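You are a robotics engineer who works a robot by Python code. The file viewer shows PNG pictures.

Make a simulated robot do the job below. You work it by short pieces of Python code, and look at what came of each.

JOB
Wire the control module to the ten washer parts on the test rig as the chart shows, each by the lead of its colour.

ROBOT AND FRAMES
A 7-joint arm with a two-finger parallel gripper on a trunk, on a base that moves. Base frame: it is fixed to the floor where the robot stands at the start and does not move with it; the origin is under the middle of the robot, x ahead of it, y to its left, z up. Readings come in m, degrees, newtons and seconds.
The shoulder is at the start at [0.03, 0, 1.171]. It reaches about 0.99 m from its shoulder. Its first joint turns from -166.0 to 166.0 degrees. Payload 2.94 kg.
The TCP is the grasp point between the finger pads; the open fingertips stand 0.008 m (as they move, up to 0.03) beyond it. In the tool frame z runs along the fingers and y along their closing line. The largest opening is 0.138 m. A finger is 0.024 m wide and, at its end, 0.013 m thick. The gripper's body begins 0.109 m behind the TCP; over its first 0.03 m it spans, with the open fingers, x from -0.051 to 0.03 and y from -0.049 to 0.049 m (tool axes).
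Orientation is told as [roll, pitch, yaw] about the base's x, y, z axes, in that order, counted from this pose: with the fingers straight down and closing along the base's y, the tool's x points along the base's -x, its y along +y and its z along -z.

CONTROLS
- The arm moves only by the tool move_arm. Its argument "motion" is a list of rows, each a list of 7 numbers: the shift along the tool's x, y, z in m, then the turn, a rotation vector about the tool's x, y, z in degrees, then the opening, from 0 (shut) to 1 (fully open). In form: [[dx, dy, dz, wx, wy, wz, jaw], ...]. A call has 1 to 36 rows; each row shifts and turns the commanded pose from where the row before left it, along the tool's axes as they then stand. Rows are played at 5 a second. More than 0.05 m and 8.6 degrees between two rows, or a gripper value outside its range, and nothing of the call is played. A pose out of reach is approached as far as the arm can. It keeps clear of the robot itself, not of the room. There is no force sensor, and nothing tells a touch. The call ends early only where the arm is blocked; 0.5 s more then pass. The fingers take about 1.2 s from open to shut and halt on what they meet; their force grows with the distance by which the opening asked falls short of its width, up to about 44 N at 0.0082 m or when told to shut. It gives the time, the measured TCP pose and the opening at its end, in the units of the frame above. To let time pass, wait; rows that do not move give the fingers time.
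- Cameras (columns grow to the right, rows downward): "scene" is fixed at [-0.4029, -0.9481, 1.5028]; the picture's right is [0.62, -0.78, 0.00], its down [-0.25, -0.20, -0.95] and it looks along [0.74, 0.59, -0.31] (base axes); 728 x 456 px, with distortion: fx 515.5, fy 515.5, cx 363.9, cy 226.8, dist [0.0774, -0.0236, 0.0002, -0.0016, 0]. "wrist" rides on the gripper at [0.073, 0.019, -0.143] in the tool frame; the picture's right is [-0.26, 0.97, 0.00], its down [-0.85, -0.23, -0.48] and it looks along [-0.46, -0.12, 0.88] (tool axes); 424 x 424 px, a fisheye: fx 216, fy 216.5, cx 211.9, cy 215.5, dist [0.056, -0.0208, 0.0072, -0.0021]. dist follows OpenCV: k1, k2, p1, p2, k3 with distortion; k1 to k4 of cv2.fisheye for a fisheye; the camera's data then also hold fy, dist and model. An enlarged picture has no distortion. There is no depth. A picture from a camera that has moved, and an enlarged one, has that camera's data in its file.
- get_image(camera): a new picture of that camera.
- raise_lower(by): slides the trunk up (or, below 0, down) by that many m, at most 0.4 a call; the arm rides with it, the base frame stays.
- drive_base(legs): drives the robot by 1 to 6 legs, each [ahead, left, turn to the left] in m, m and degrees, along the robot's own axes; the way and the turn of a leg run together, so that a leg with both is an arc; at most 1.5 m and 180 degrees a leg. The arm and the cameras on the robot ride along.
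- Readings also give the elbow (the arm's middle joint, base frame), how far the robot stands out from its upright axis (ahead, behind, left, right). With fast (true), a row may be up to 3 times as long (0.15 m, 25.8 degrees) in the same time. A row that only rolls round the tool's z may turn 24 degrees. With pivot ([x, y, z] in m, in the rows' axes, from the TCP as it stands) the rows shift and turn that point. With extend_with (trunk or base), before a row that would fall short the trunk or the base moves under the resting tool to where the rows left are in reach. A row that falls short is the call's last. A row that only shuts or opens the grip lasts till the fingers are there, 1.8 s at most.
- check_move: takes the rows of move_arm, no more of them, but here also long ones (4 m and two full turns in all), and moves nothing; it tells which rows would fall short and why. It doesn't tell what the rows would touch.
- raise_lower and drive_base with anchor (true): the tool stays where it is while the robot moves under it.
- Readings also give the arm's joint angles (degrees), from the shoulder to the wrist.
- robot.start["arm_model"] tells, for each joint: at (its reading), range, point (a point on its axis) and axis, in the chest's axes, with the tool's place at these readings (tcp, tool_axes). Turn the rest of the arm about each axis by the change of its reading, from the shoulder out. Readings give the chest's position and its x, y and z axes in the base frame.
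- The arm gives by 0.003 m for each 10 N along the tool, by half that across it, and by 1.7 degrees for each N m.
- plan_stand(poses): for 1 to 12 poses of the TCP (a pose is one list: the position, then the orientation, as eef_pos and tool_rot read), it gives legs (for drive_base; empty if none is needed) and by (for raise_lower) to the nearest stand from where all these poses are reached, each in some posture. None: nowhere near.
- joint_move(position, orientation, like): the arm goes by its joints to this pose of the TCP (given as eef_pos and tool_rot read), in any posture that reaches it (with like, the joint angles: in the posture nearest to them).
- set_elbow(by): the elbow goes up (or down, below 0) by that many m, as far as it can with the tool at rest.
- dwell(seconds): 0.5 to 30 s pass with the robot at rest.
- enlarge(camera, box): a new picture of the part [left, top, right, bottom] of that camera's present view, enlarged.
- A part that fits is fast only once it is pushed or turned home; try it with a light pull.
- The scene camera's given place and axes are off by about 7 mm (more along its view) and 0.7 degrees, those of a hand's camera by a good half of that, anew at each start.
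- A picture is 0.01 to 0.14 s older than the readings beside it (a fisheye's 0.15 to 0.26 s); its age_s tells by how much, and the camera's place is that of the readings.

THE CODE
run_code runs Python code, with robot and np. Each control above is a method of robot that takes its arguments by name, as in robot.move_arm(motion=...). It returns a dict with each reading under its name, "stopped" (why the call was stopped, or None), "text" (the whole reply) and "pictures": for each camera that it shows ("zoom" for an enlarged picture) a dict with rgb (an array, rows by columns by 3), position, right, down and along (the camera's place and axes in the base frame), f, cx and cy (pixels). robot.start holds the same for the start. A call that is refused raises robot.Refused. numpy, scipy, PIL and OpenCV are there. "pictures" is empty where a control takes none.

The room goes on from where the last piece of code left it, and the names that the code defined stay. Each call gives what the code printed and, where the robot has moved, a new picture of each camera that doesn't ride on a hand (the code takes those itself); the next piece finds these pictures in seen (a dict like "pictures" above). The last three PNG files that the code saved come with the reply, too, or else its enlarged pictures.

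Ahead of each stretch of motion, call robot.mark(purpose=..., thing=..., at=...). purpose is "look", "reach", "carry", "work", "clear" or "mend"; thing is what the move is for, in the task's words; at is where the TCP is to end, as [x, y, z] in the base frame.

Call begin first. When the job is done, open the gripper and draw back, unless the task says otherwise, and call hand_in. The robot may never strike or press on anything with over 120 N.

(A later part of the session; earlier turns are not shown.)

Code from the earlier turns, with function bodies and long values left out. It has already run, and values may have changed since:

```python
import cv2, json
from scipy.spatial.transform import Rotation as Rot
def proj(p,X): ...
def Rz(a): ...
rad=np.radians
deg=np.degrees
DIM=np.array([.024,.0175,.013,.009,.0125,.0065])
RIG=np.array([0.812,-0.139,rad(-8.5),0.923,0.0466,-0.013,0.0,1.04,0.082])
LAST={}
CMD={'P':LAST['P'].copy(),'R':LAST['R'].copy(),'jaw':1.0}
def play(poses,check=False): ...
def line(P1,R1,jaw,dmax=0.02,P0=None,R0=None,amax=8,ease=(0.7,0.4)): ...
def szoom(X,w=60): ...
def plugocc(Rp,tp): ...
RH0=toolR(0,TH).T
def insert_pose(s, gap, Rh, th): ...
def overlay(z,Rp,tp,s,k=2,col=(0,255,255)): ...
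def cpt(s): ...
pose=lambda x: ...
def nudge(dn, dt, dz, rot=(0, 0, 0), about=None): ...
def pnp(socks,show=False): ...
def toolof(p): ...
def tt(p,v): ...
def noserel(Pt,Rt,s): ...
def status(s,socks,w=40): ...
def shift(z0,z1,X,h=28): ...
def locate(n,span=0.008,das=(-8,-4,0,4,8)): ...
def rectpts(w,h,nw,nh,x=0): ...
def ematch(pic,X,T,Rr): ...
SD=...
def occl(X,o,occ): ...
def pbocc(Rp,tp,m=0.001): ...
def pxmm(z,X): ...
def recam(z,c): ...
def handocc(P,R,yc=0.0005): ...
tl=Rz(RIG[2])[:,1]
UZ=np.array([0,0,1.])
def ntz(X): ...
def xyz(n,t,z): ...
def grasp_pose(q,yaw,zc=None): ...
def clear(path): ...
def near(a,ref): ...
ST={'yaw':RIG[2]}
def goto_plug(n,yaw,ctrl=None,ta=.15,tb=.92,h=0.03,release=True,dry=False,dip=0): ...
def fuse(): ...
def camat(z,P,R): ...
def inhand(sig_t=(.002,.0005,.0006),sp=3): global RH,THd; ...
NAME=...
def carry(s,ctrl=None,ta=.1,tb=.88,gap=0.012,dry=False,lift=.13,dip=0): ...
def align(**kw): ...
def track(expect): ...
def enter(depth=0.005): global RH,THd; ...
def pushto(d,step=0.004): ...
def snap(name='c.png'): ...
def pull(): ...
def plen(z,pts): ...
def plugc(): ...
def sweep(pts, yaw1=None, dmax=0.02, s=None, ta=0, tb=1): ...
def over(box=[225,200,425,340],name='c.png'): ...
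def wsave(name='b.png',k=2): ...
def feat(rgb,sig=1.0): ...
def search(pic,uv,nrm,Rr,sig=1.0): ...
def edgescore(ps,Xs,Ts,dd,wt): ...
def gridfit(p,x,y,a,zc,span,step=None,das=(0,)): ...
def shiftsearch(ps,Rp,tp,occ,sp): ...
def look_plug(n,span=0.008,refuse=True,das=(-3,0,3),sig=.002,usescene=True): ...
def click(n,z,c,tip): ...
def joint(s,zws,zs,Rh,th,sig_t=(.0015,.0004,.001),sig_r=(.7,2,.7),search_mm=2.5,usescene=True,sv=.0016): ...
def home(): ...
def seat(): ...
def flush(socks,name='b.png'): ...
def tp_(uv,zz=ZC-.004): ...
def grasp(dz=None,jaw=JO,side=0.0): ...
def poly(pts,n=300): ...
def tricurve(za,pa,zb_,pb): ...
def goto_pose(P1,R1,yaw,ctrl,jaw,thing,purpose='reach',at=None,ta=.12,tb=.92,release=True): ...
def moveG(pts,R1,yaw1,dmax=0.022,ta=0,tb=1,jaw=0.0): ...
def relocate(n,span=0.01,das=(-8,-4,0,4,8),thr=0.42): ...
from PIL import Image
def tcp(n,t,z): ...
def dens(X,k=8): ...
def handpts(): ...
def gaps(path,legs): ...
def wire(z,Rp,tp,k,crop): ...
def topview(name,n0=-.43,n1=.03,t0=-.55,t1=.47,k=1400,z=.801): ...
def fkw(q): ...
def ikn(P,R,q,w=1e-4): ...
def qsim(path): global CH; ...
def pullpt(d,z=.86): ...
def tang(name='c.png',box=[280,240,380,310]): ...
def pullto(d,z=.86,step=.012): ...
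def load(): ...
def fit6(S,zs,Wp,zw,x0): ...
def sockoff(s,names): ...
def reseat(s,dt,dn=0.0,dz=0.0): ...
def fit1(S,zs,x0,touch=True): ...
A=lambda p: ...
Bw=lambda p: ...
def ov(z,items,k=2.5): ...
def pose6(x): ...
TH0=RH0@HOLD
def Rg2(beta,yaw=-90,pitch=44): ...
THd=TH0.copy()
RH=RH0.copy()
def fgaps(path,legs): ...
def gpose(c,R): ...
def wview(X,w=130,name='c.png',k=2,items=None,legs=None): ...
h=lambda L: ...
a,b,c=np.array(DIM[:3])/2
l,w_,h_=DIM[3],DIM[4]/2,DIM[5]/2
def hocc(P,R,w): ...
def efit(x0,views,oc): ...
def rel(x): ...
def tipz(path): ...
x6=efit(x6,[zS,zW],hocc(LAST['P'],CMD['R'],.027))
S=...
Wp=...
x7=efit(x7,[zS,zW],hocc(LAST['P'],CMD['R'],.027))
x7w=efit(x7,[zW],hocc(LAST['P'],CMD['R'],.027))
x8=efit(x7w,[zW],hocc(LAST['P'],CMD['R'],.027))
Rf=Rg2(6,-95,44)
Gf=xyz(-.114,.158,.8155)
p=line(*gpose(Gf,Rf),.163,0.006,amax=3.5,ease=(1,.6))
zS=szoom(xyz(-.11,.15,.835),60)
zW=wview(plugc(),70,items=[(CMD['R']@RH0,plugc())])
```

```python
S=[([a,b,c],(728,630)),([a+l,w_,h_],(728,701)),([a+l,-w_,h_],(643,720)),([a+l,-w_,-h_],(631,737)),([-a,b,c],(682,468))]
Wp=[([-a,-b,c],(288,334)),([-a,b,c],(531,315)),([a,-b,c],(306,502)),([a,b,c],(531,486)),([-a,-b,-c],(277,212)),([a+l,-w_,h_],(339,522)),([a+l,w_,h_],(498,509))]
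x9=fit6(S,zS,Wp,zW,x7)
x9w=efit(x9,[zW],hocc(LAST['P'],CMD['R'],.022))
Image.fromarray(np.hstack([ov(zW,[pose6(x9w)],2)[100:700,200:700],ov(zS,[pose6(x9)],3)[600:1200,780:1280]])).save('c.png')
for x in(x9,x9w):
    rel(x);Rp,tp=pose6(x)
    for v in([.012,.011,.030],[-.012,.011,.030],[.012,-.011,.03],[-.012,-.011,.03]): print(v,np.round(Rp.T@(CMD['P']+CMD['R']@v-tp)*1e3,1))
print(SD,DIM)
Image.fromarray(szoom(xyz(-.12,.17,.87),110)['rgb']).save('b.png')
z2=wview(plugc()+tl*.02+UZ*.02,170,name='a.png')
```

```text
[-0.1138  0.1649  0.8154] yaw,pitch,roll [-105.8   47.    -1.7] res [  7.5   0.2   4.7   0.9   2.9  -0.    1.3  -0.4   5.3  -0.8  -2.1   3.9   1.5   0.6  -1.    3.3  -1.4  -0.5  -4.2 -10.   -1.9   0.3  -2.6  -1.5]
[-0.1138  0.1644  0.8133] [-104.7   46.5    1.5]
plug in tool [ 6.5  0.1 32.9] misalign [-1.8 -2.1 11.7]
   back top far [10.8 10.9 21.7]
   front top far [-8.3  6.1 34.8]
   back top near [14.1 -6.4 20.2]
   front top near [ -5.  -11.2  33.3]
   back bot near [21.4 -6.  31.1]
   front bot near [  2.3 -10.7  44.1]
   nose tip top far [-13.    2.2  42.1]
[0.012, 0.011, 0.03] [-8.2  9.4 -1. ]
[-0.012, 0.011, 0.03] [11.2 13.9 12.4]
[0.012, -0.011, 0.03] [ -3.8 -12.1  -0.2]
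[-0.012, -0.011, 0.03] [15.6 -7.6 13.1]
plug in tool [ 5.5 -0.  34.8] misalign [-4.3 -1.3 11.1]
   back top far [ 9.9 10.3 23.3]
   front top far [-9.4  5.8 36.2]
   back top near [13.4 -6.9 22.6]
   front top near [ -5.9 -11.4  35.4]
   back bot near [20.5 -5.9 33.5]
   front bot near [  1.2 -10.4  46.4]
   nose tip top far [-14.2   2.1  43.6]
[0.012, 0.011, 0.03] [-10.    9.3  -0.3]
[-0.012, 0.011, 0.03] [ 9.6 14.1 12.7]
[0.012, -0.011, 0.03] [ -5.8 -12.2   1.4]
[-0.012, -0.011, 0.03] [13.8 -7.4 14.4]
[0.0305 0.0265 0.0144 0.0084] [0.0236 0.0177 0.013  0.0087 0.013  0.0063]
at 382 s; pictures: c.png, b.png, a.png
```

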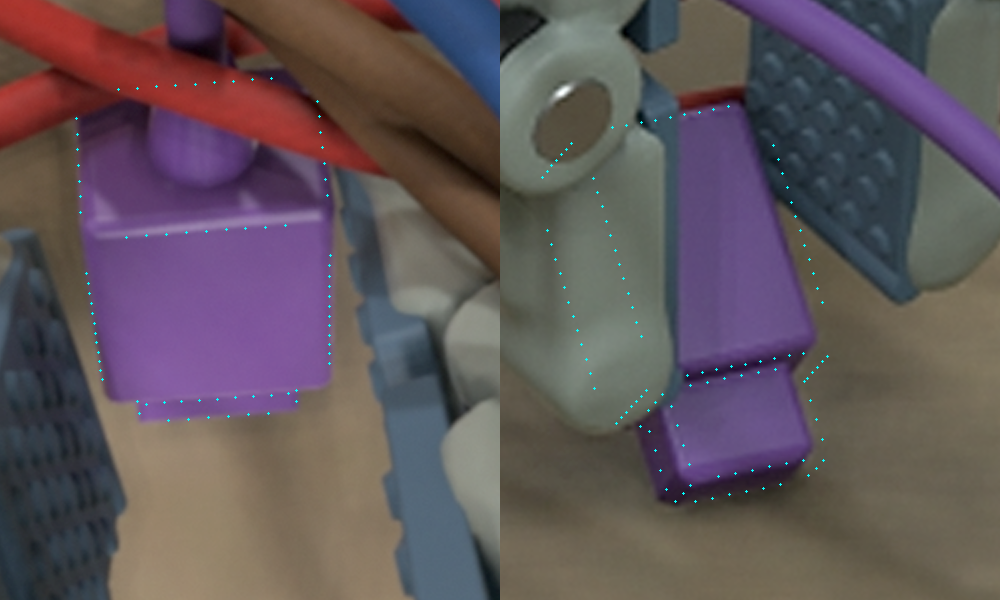

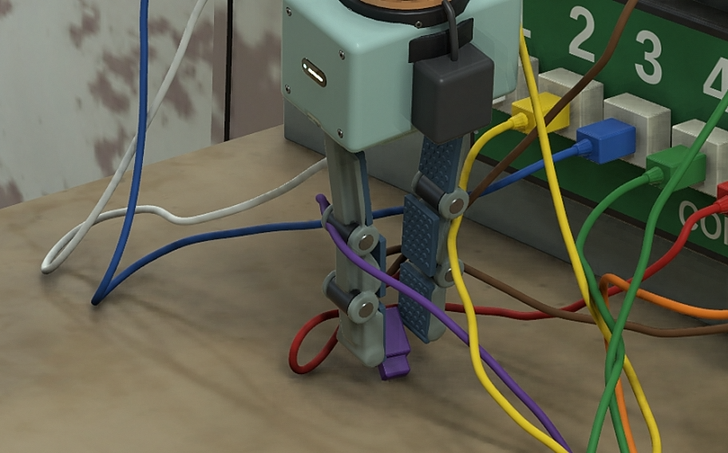

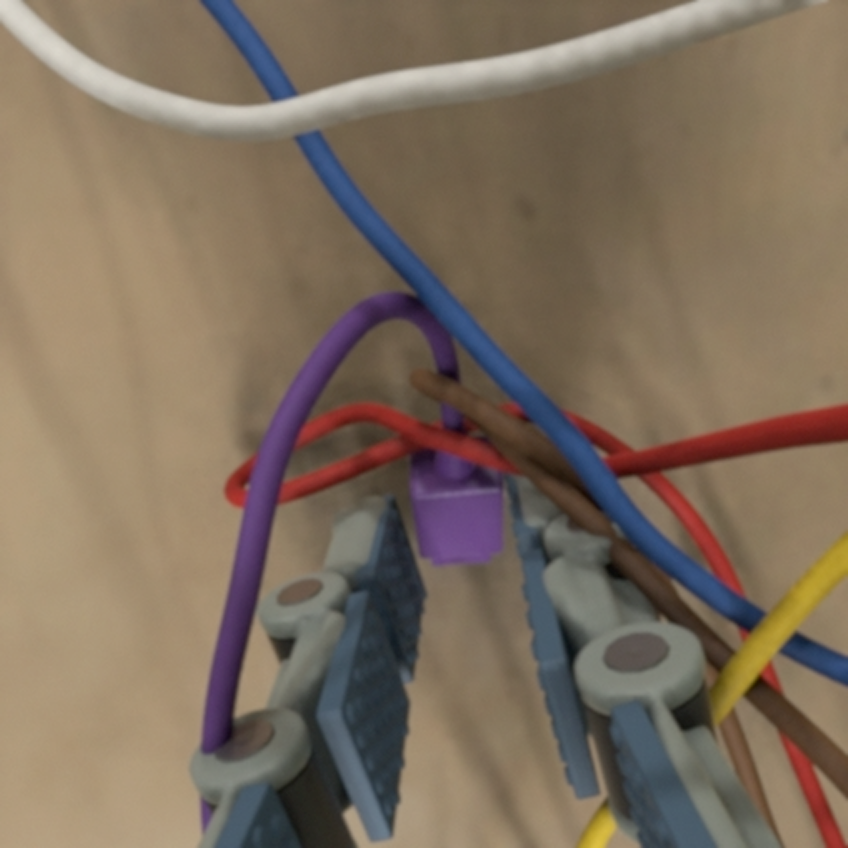

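```python
P,R=CMD['P'],CMD['R']
for v in([.011,.0112,.030],[-.011,.0112,.030]): print(v,np.round((proj(zS,P+R@v)[0]+.5)*2-.5),np.round((proj(zW,P+R@v)[0]+.5)*2-.5))
for v in([.011,-.0106,.030],[-.011,-.0106,.030]): print(v,np.round((proj(zS,P+R@v)[0]+.5)*2-.5),np.round((proj(zW,P+R@v)[0]+.5)*2-.5))
obs=np.array([(687,507),(792,603)]);off=(obs-np.array([(proj(zS,P+R@v)[0]+.5)*2-.5 for v in([.011,.0112,.030],[-.011,.0112,.030])])).mean(0);print('scene offset px',off)
x9r=fit6([(m,np.array(u)-off) for m,u in S],zS,[w for w in Wp if w[0]!=[-a,-b,-c]],zW,x9);rel(x9r);Rp,tp=pose6(x9r)
for v in([.011,.011,.030],[-.011,.011,.030],[.011,-.011,.03],[-.011,-.011,.03]): print(v,np.round(Rp.T@(P+R@v-tp)*1e3,1))
```

```text
[0.011, 0.0112, 0.03] [692. 514.] [534. 270.]
[-0.011, 0.0112, 0.03] [788. 600.] [604. 528.]
[0.011, -0.0106, 0.03] [558. 570.] [249. 341.]
[-0.011, -0.0106, 0.03] [653. 657.] [332. 593.]
scene offset px [-0.5149 -2.0974]
[-0.1137  0.1651  0.815 ] yaw,pitch,roll [-105.7   46.3   -0.6] res [ 6.9 -0.4  4.5  0.3  2.3 -0.3  1.3 -0.4  4.4 -1.1 -3.  -0.1  0.6 -1.3 -1.7  1.  -2.  -0.8 -2.1 -1.  -2.7 -1.4]
plug in tool [ 6.6  0.1 33.4] misalign [-2.9 -1.3 11.8]
   back top far [11.  10.8 22.1]
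   front top far [-8.3  6.  34.9]
   back top near [14.5 -6.5 20.9]
   front top near [ -4.8 -11.3  33.7]
   back bot near [21.6 -5.8 31.8]
   front bot near [  2.3 -10.6  44.6]
   nose tip top far [-13.1   2.1  42.2]
[0.011, 0.011, 0.03] [-7.6  9.6 -0.1]
[-0.011, 0.011, 0.03] [10.3 13.9 11.8]
[0.011, -0.011, 0.03] [ -3.1 -12.    1. ]
[-0.011, -0.011, 0.03] [14.8 -7.6 13. ]
at 382 s; pictures: none, as the robot has not moved
```

```python
Rf=Rg2(6,-101,45);Gf=xyz(-.1145,.1625,.8158)
P1,R1=gpose(Gf,Rf);p=line(P1,R1,.163,0.004,amax=4,ease=(1,.6))+[(P1,R1,0.0)]
play(p);ST['yaw']=RIG[2]+rad(-101)
zS=szoom(xyz(-.11,.155,.835),60);Image.fromarray(ov(zS,[],2)).save('b.png')
zW=wview(plugc(),70,items=[(CMD['R']@RH0,plugc())])
```

```text
t 383.5 pos [0.7212, 0.0372, 0.8455] rot [6.1, 13.9, -108.9] open 0.0187 q [-11.0, 45.8, -11.8, 91.8, 33.1, 36.4, 87.3] chest [0.1012, -0.0401, 1.1118]  
  rows 3 err mm [-0.7 -0.3 -0.6] deg [-0.2  0.  -0. ]
at 384 s; pictures: scene, b.png, c.png
```

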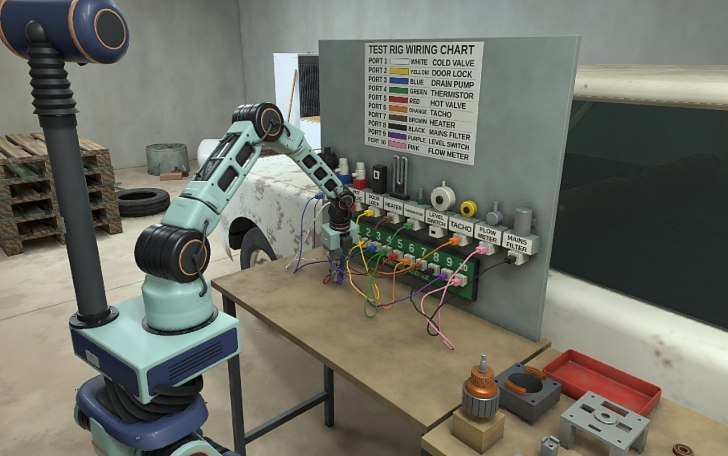

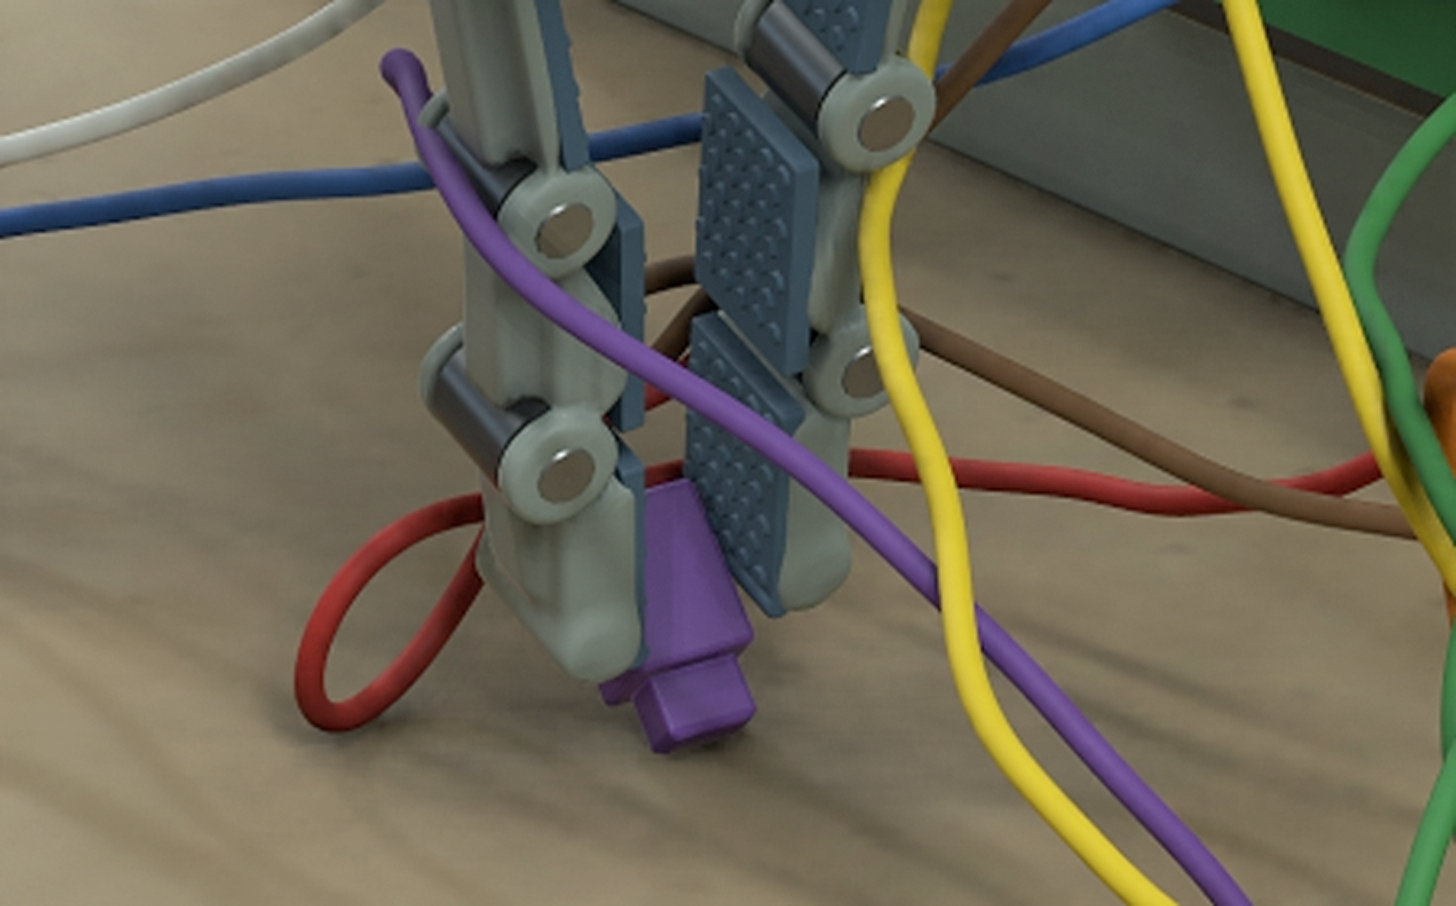

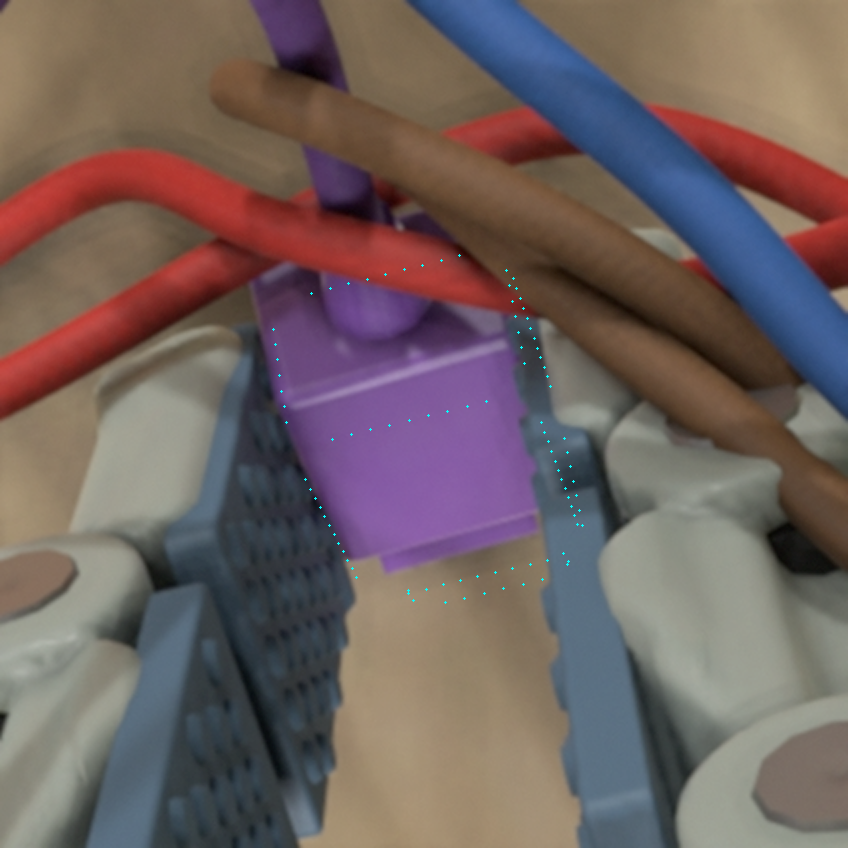

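```python
robot.mark(purpose="carry",thing="purple lead's plug to "+NAME['U7'],at=insert_pose('U7',0.012,RH,THd)[0].tolist())
y1=RIG[2]+rad(-85)
moveG([xyz(-.122,.135,.828),xyz(-.132,.125,.88),xyz(-.145,.112,.94)],Rg2(5,-85,14),y1,dmax=0.015)
Image.fromarray(szoom(xyz(-.11,.12,.90),130)['rgb']).save('a.png')
z=tang('b.png',[305,235,385,300])
z2=wview(plugc()-UZ*.02+tl*.02,170)
```

```text
11 rows
max n, min z {'wrist': (np.float64(-0.095), np.float64(1.056)), 'body': (np.float64(-0.076), np.float64(0.925)), 'cam': (np.float64(-0.082), np.float64(0.992)), 'tip': (np.float64(-0.093), np.float64(0.806))}
check: every row is in reach
t 386.2 pos [0.6885, 0.0097, 0.9686] rot [5.4, -18.3, -96.1] open 0.0187 q [-36.4, 40.6, -33.6, 85.4, 2.3, 58.9, 103.7] chest [0.1013, -0.0401, 1.1118]  
  rows 11 err mm [ 1.2  1.  -0.9] deg [ 0.  -0.1 -0.1]
at 386 s; pictures: scene, a.png, b.png, c.png
```

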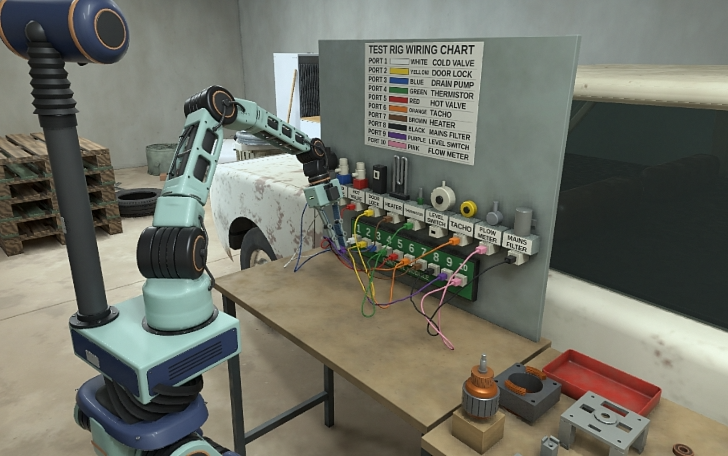

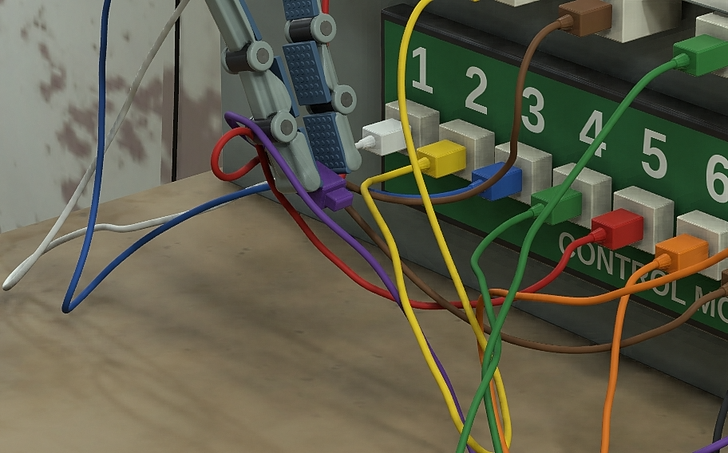

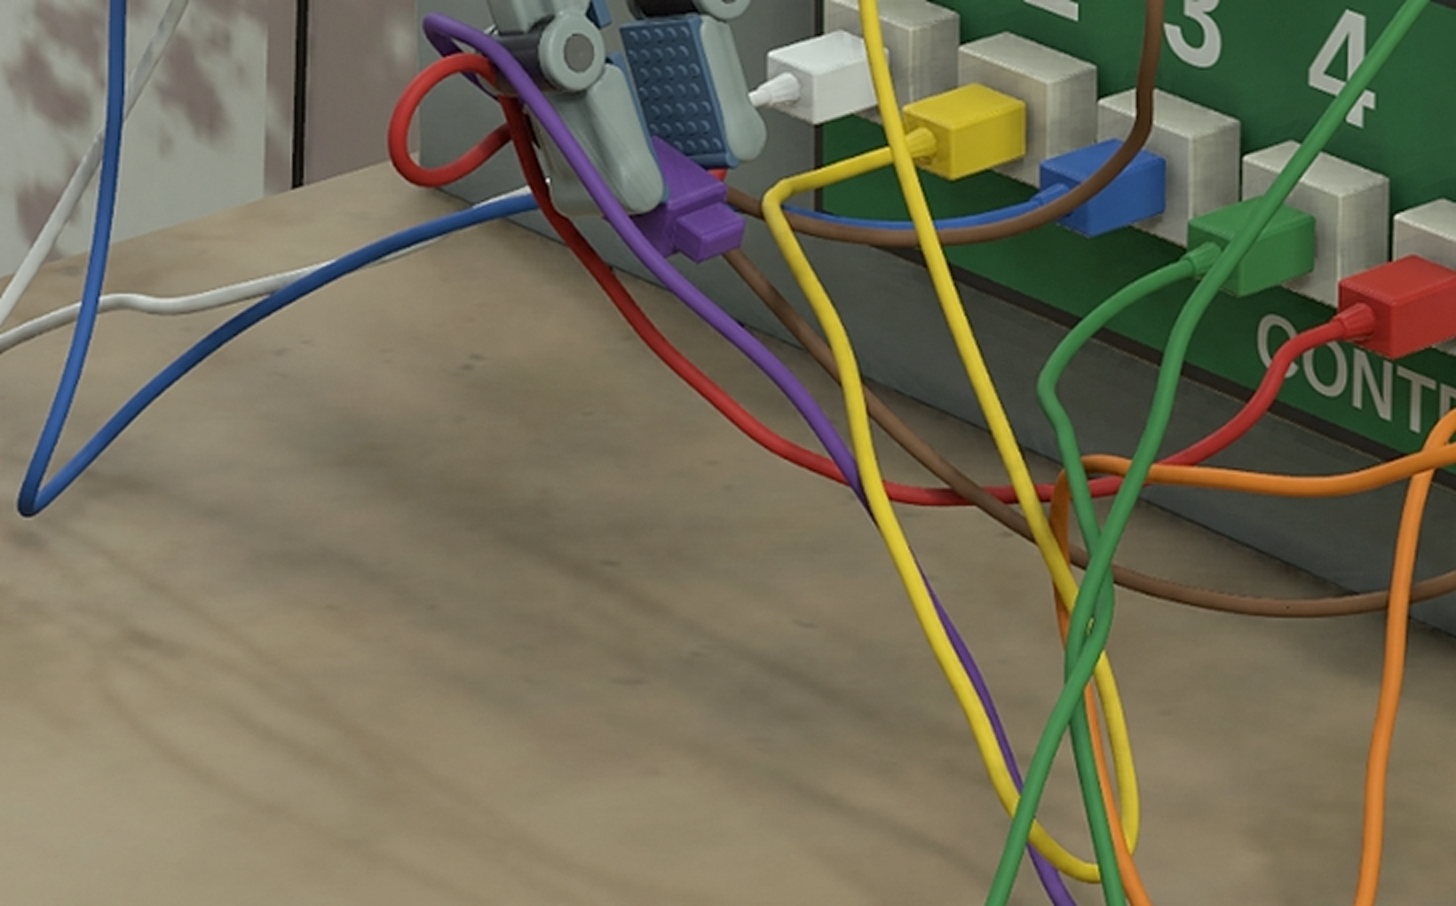

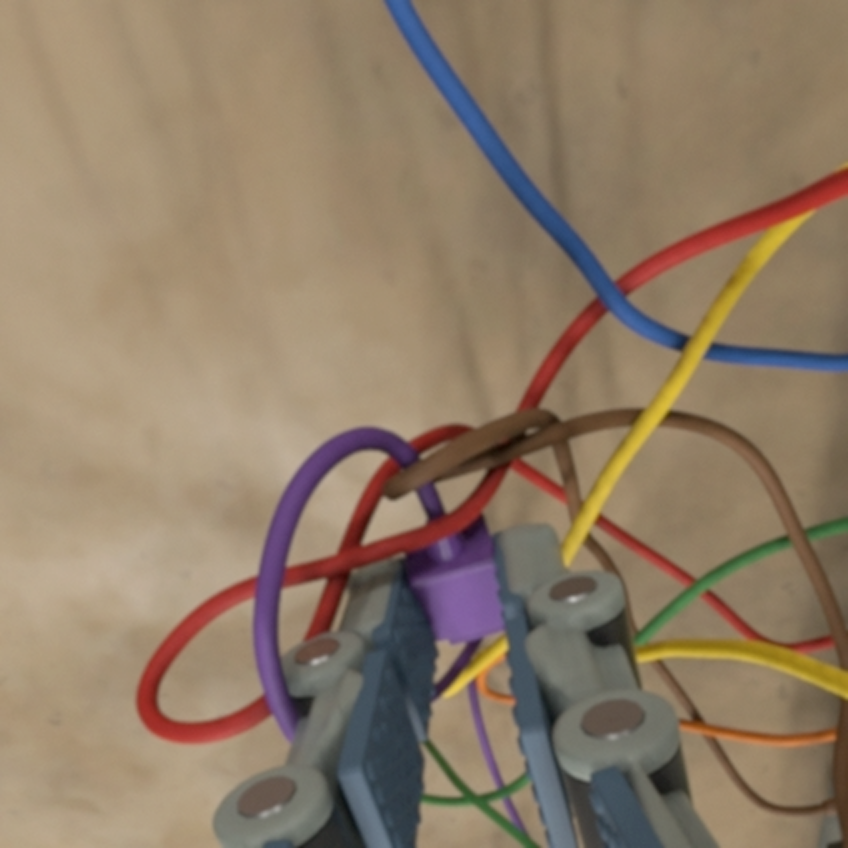

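```python
y1=RIG[2]+rad(-88)
moveG([xyz(-.152,.095,.968),xyz(-.16,.06,.978),xyz(-.165,.025,.98)],Rg2(4,-88,4),y1,dmax=0.015)
Image.fromarray(szoom(xyz(-.11,.06,.92),150)['rgb']).save('a.png')
z=tang('b.png',[315,215,415,305])
z2=wview(plugc()-UZ*.02+tl*.03,200)
```

```text
8 rows
max n, min z {'wrist': (np.float64(-0.12), np.float64(1.172)), 'body': (np.float64(-0.101), np.float64(1.05)), 'cam': (np.float64(-0.124), np.float64(1.068)), 'tip': (np.float64(-0.123), np.float64(0.932))}
check: every row is in reach
t 388.4 pos [0.6558, -0.0679, 1.0062] rot [4.6, -28.1, -99.3] open 0.0187 q [-38.8, 37.3, -40.3, 90.1, -6.0, 61.9, 105.3] chest [0.1014, -0.04, 1.1118]  
  rows 8 err mm [ 0.4  1.2 -1.3] deg [-0.  -0.1  0.2]
at 388 s; pictures: scene, a.png, b.png, c.png
```

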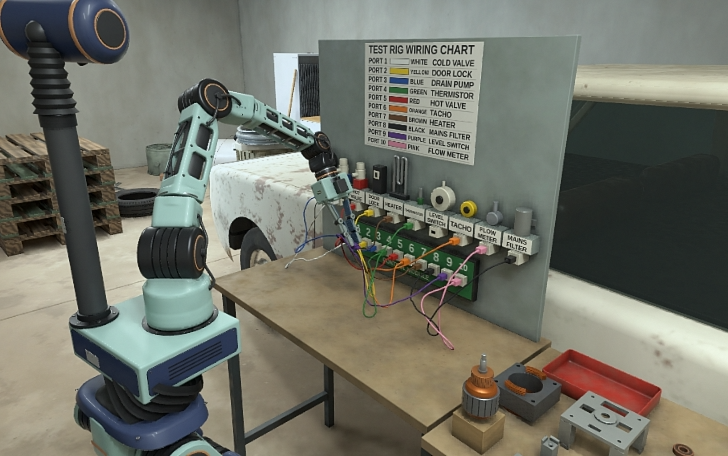

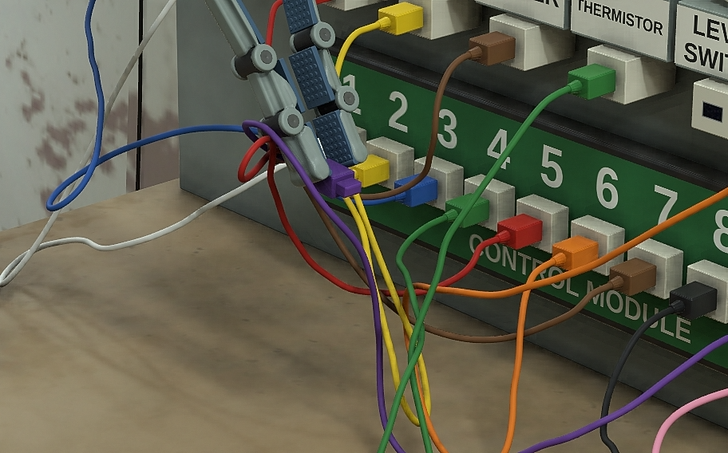

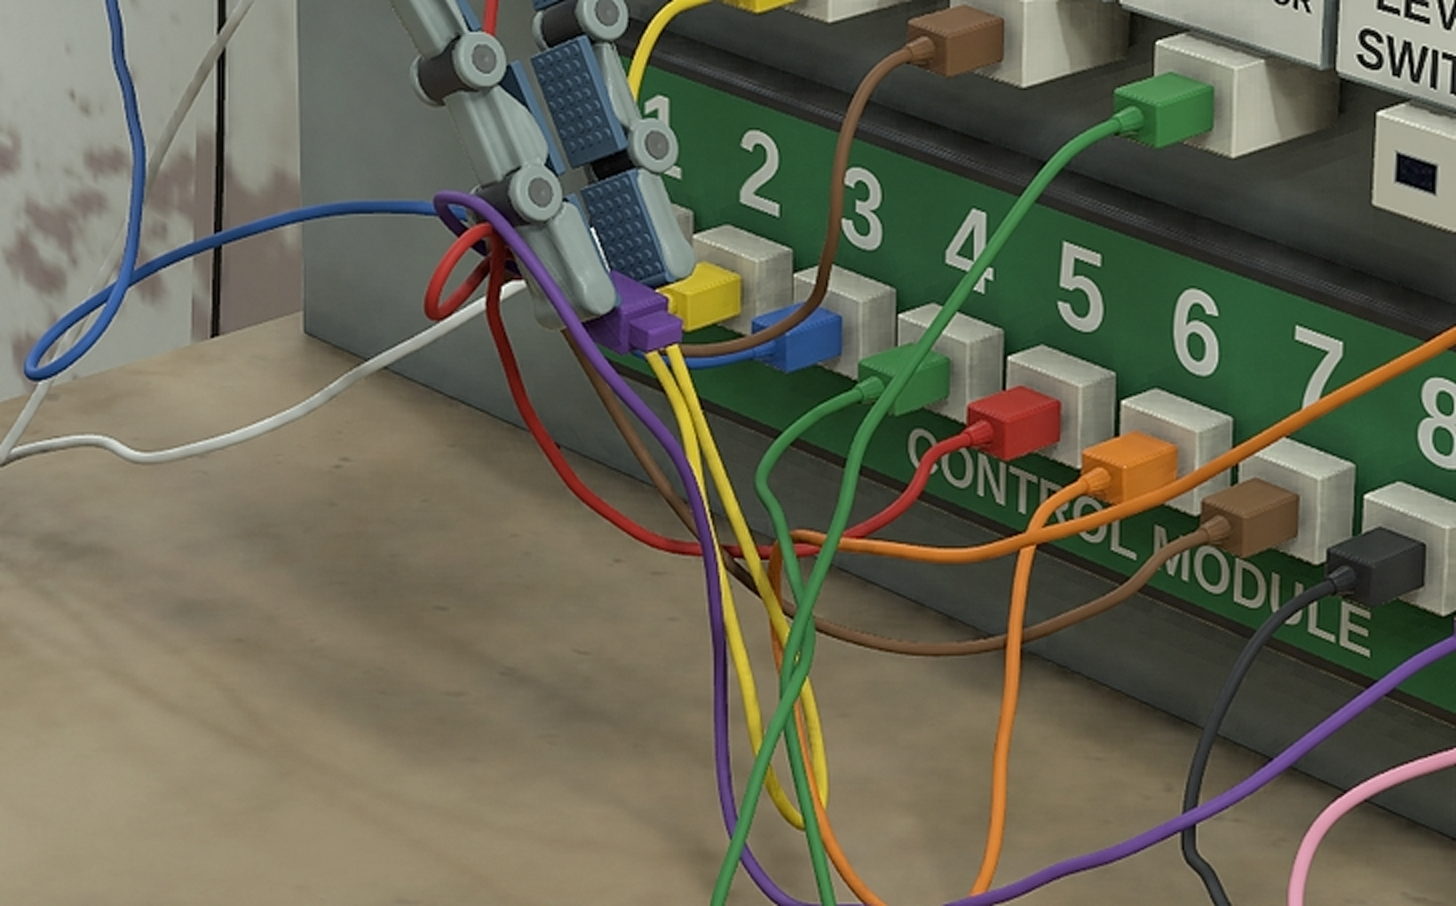

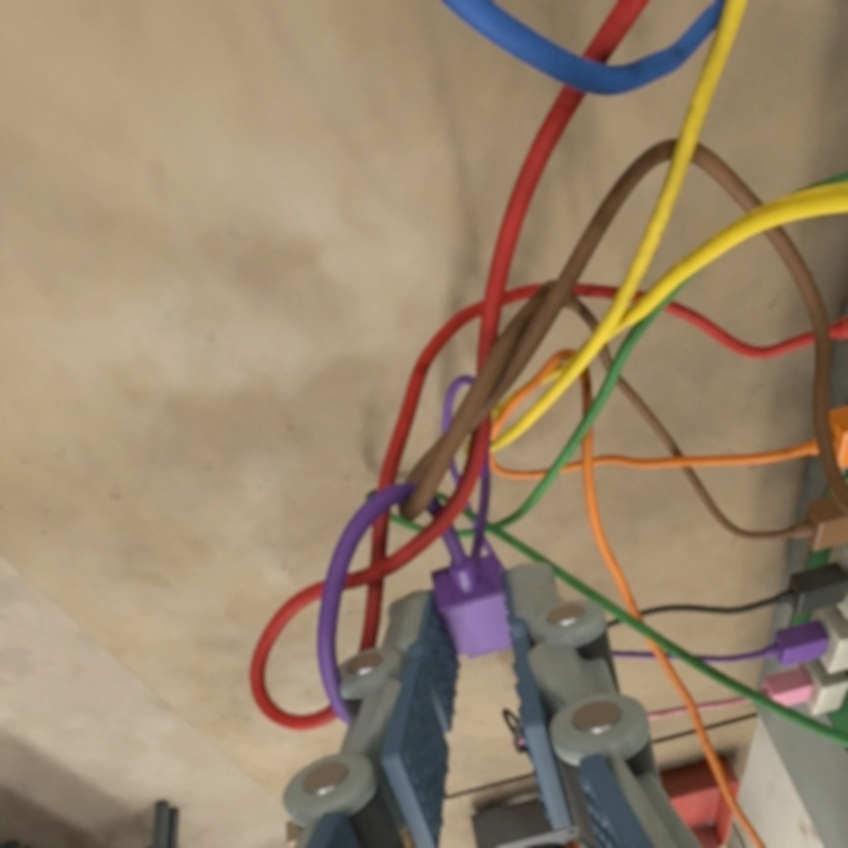

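```python
inhand(sig_t=(.003,.0015,.002),sp=5)
print('RH',np.round(deg(Rot.from_matrix(RH0.T@RH).as_rotvec()),1),np.round(THd*1e3,1))
for v in([.012,0,.030],[-.012,0,.030]): print(np.round(RH.T@(np.array(v)-THd)*1e3,1))
Image.fromarray(cv2.resize(szoom(plugc(),30)['rgb'],None,fx=1.5,fy=1.5)).save('c.png')
```

```text
in hand [ 12.8   0.7 -28.3] [-0.2  0.8  0.7]
RH [-0.2  0.8  0.7] [ 4.1  0.7 30.8]
[-7.1 -0.6 -3.6]
[13.1 -0.9  9.4]
at 388 s; pictures: b.png, c.png
```

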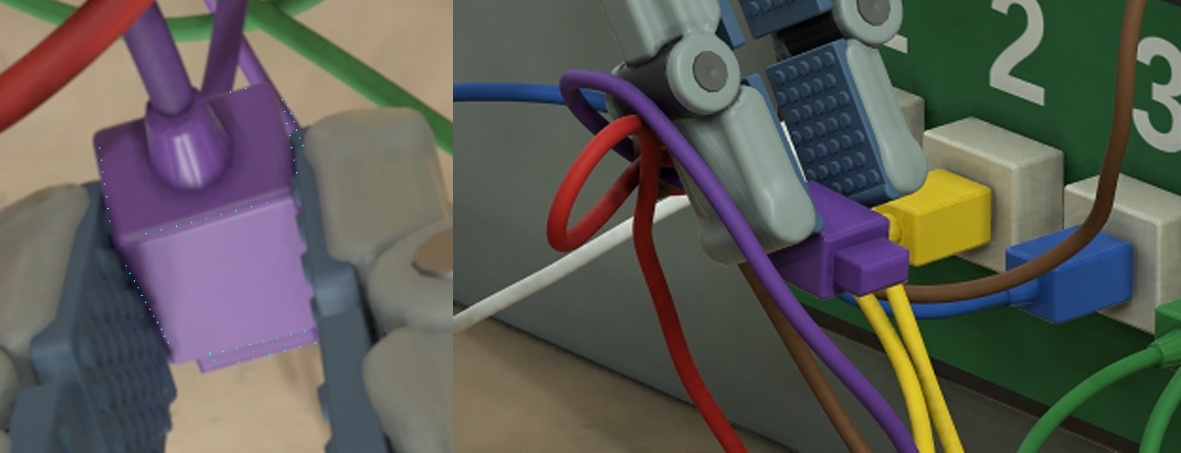

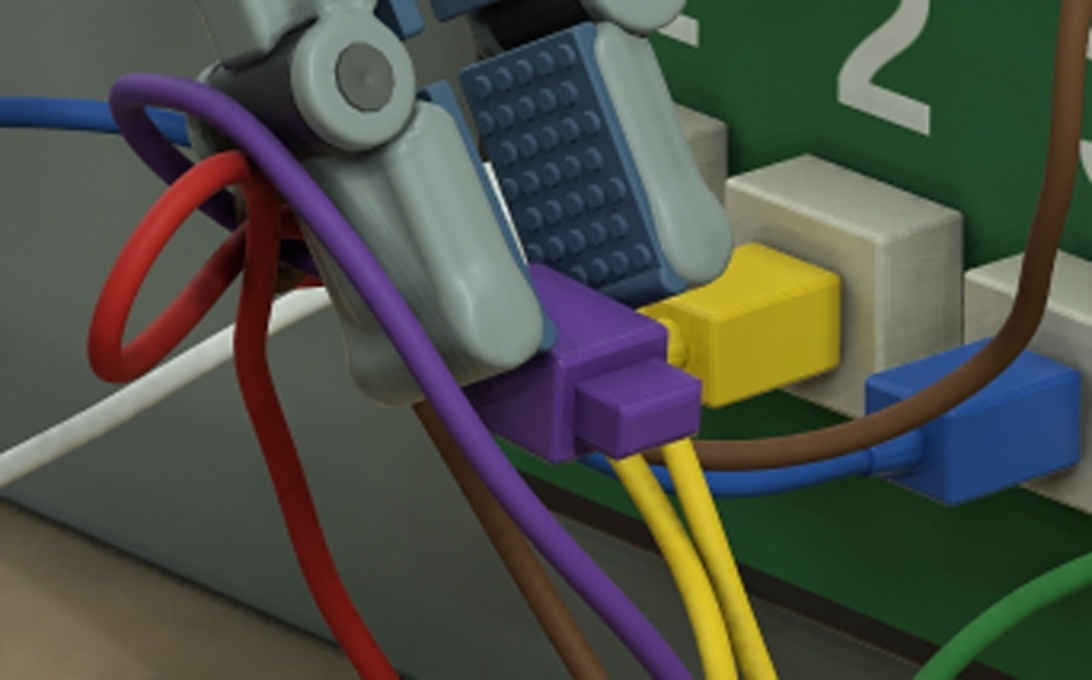

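```python
y1=RIG[2]+rad(-84)
moveG([xyz(-.165,-.01,.985),xyz(-.162,-.055,.995)],Rg2(2,-84,2),y1,dmax=0.014)
Image.fromarray(szoom(xyz(-.11,.05,.93),190)['rgb']).save('a.png')
z=tang('b.png',[325,200,435,305])
z2=wview(plugc()-UZ*.02+tl*.05,240)
```

```text
8 rows
max n, min z {'wrist': (np.float64(-0.127), np.float64(1.187)), 'body': (np.float64(-0.111), np.float64(1.076)), 'cam': (np.float64(-0.132), np.float64(1.079)), 'tip': (np.float64(-0.138), np.float64(0.966))}
check: every row is in reach
t 390.4 pos [0.6446, -0.1506, 1.024] rot [2.5, -30.2, -94.5] open 0.0187 q [-33.2, 33.7, -42.1, 94.1, -9.9, 57.8, 95.6] chest [0.1012, -0.04, 1.1118]  
  rows 8 err mm [-0.3  1.1  0.4] deg [-0.  -0.2  0. ]
at 390 s; pictures: scene, a.png, b.png, c.png
```

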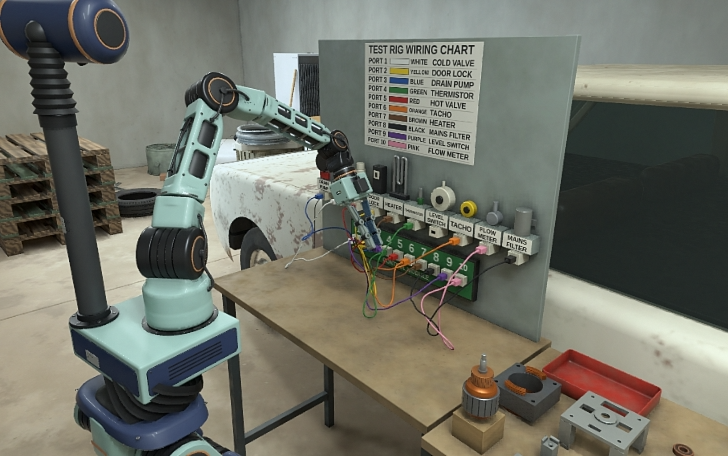

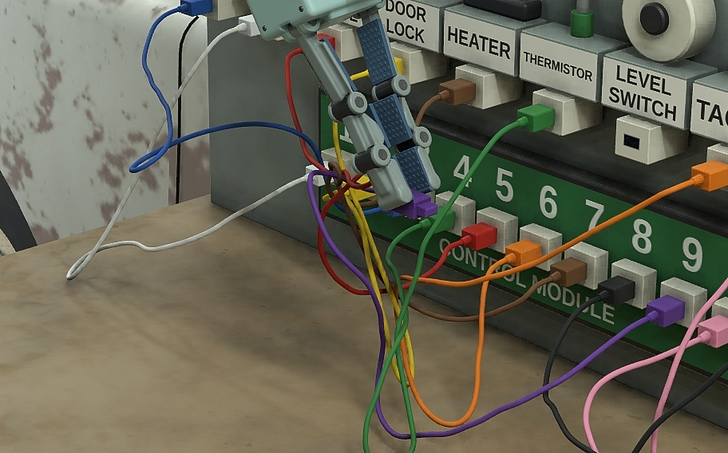

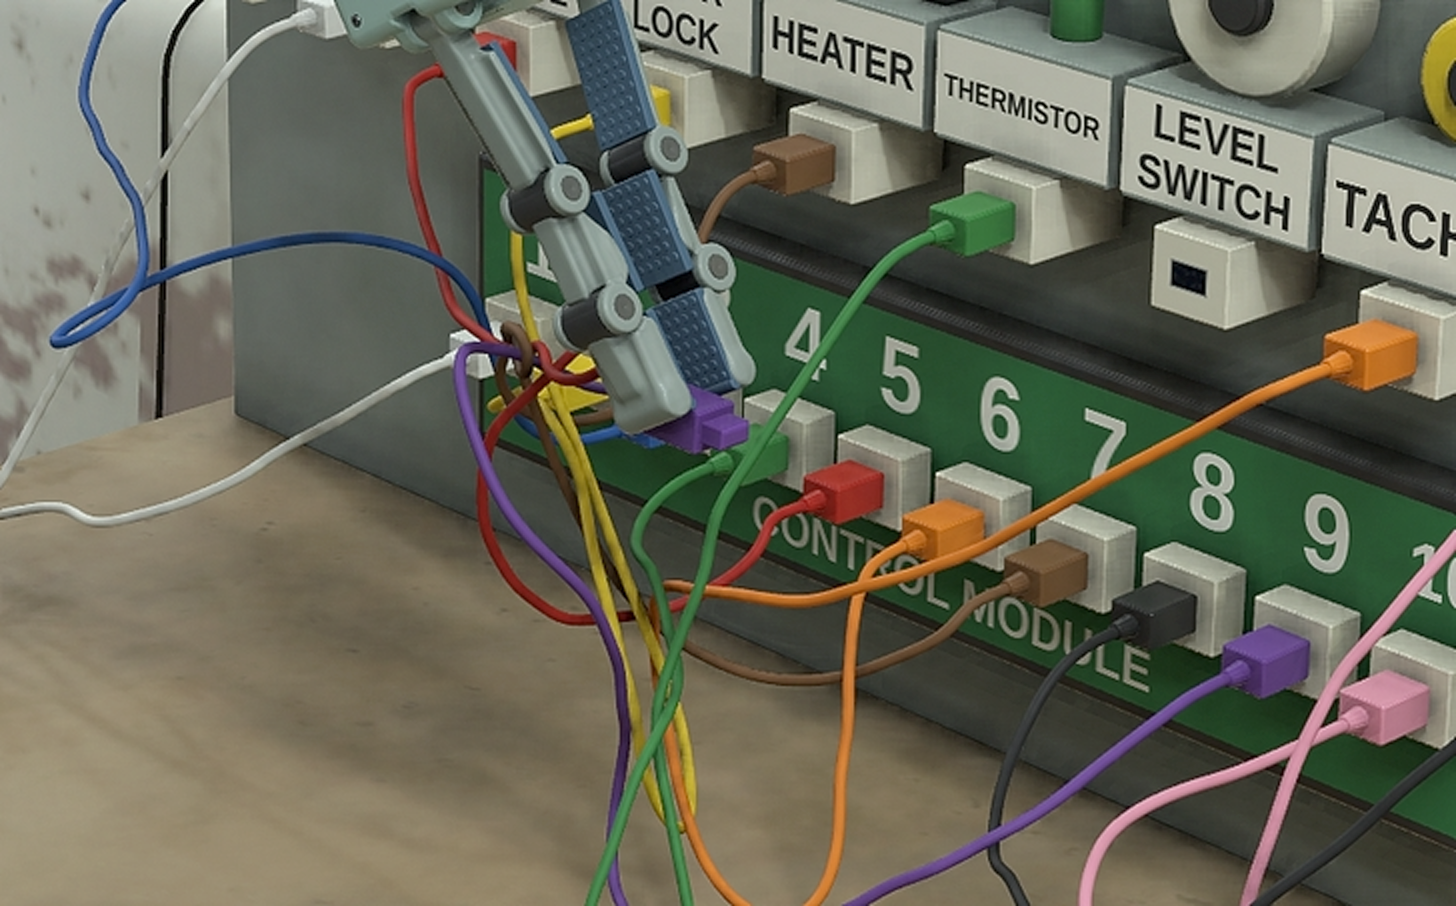

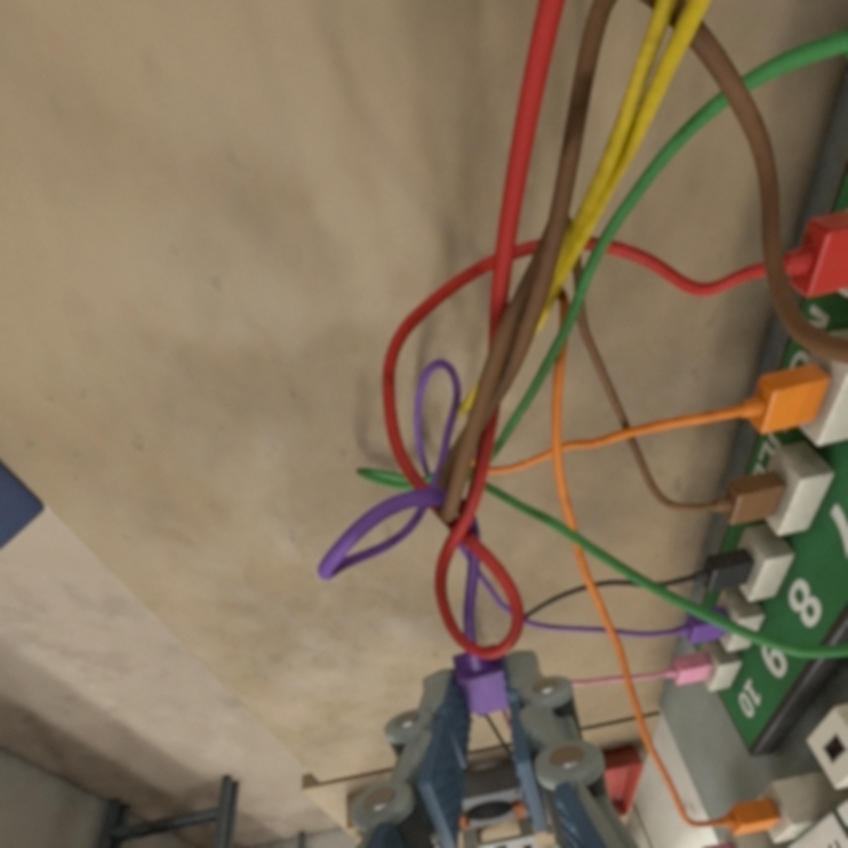

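```python
y1=RIG[2]+rad(-38)
R1=Rz(y1)@RH.T
moveG([xyz(-.158,-.10,1.005),xyz(-.135,-.122,1.02)],R1,y1,dmax=0.014)
Image.fromarray(szoom(xyz(-.11,.02,.93),200)['rgb']).save('a.png')
z=tang('b.png',[325,200,445,305])
z2=wview(plugc()-UZ*.02+tl*.05,280)
```

```text
8 rows
max n, min z {'wrist': (np.float64(-0.134), np.float64(1.199)), 'body': (np.float64(-0.114), np.float64(1.09)), 'cam': (np.float64(-0.144), np.float64(1.09)), 'tip': (np.float64(-0.112), np.float64(0.983))}
check: every row is in reach
t 392.5 pos [0.6523, -0.2233, 1.0481] rot [0.4, -32.8, -48.4] open 0.0187 q [-19.5, 17.0, -34.5, 110.8, -18.8, 29.3, 51.1] chest [0.1013, -0.0399, 1.1118]  
  rows 8 err mm [ 0.   1.6 -0. ] deg [ 0.1 -0.1 -0.2]
at 393 s; pictures: scene, a.png, b.png, c.png
```

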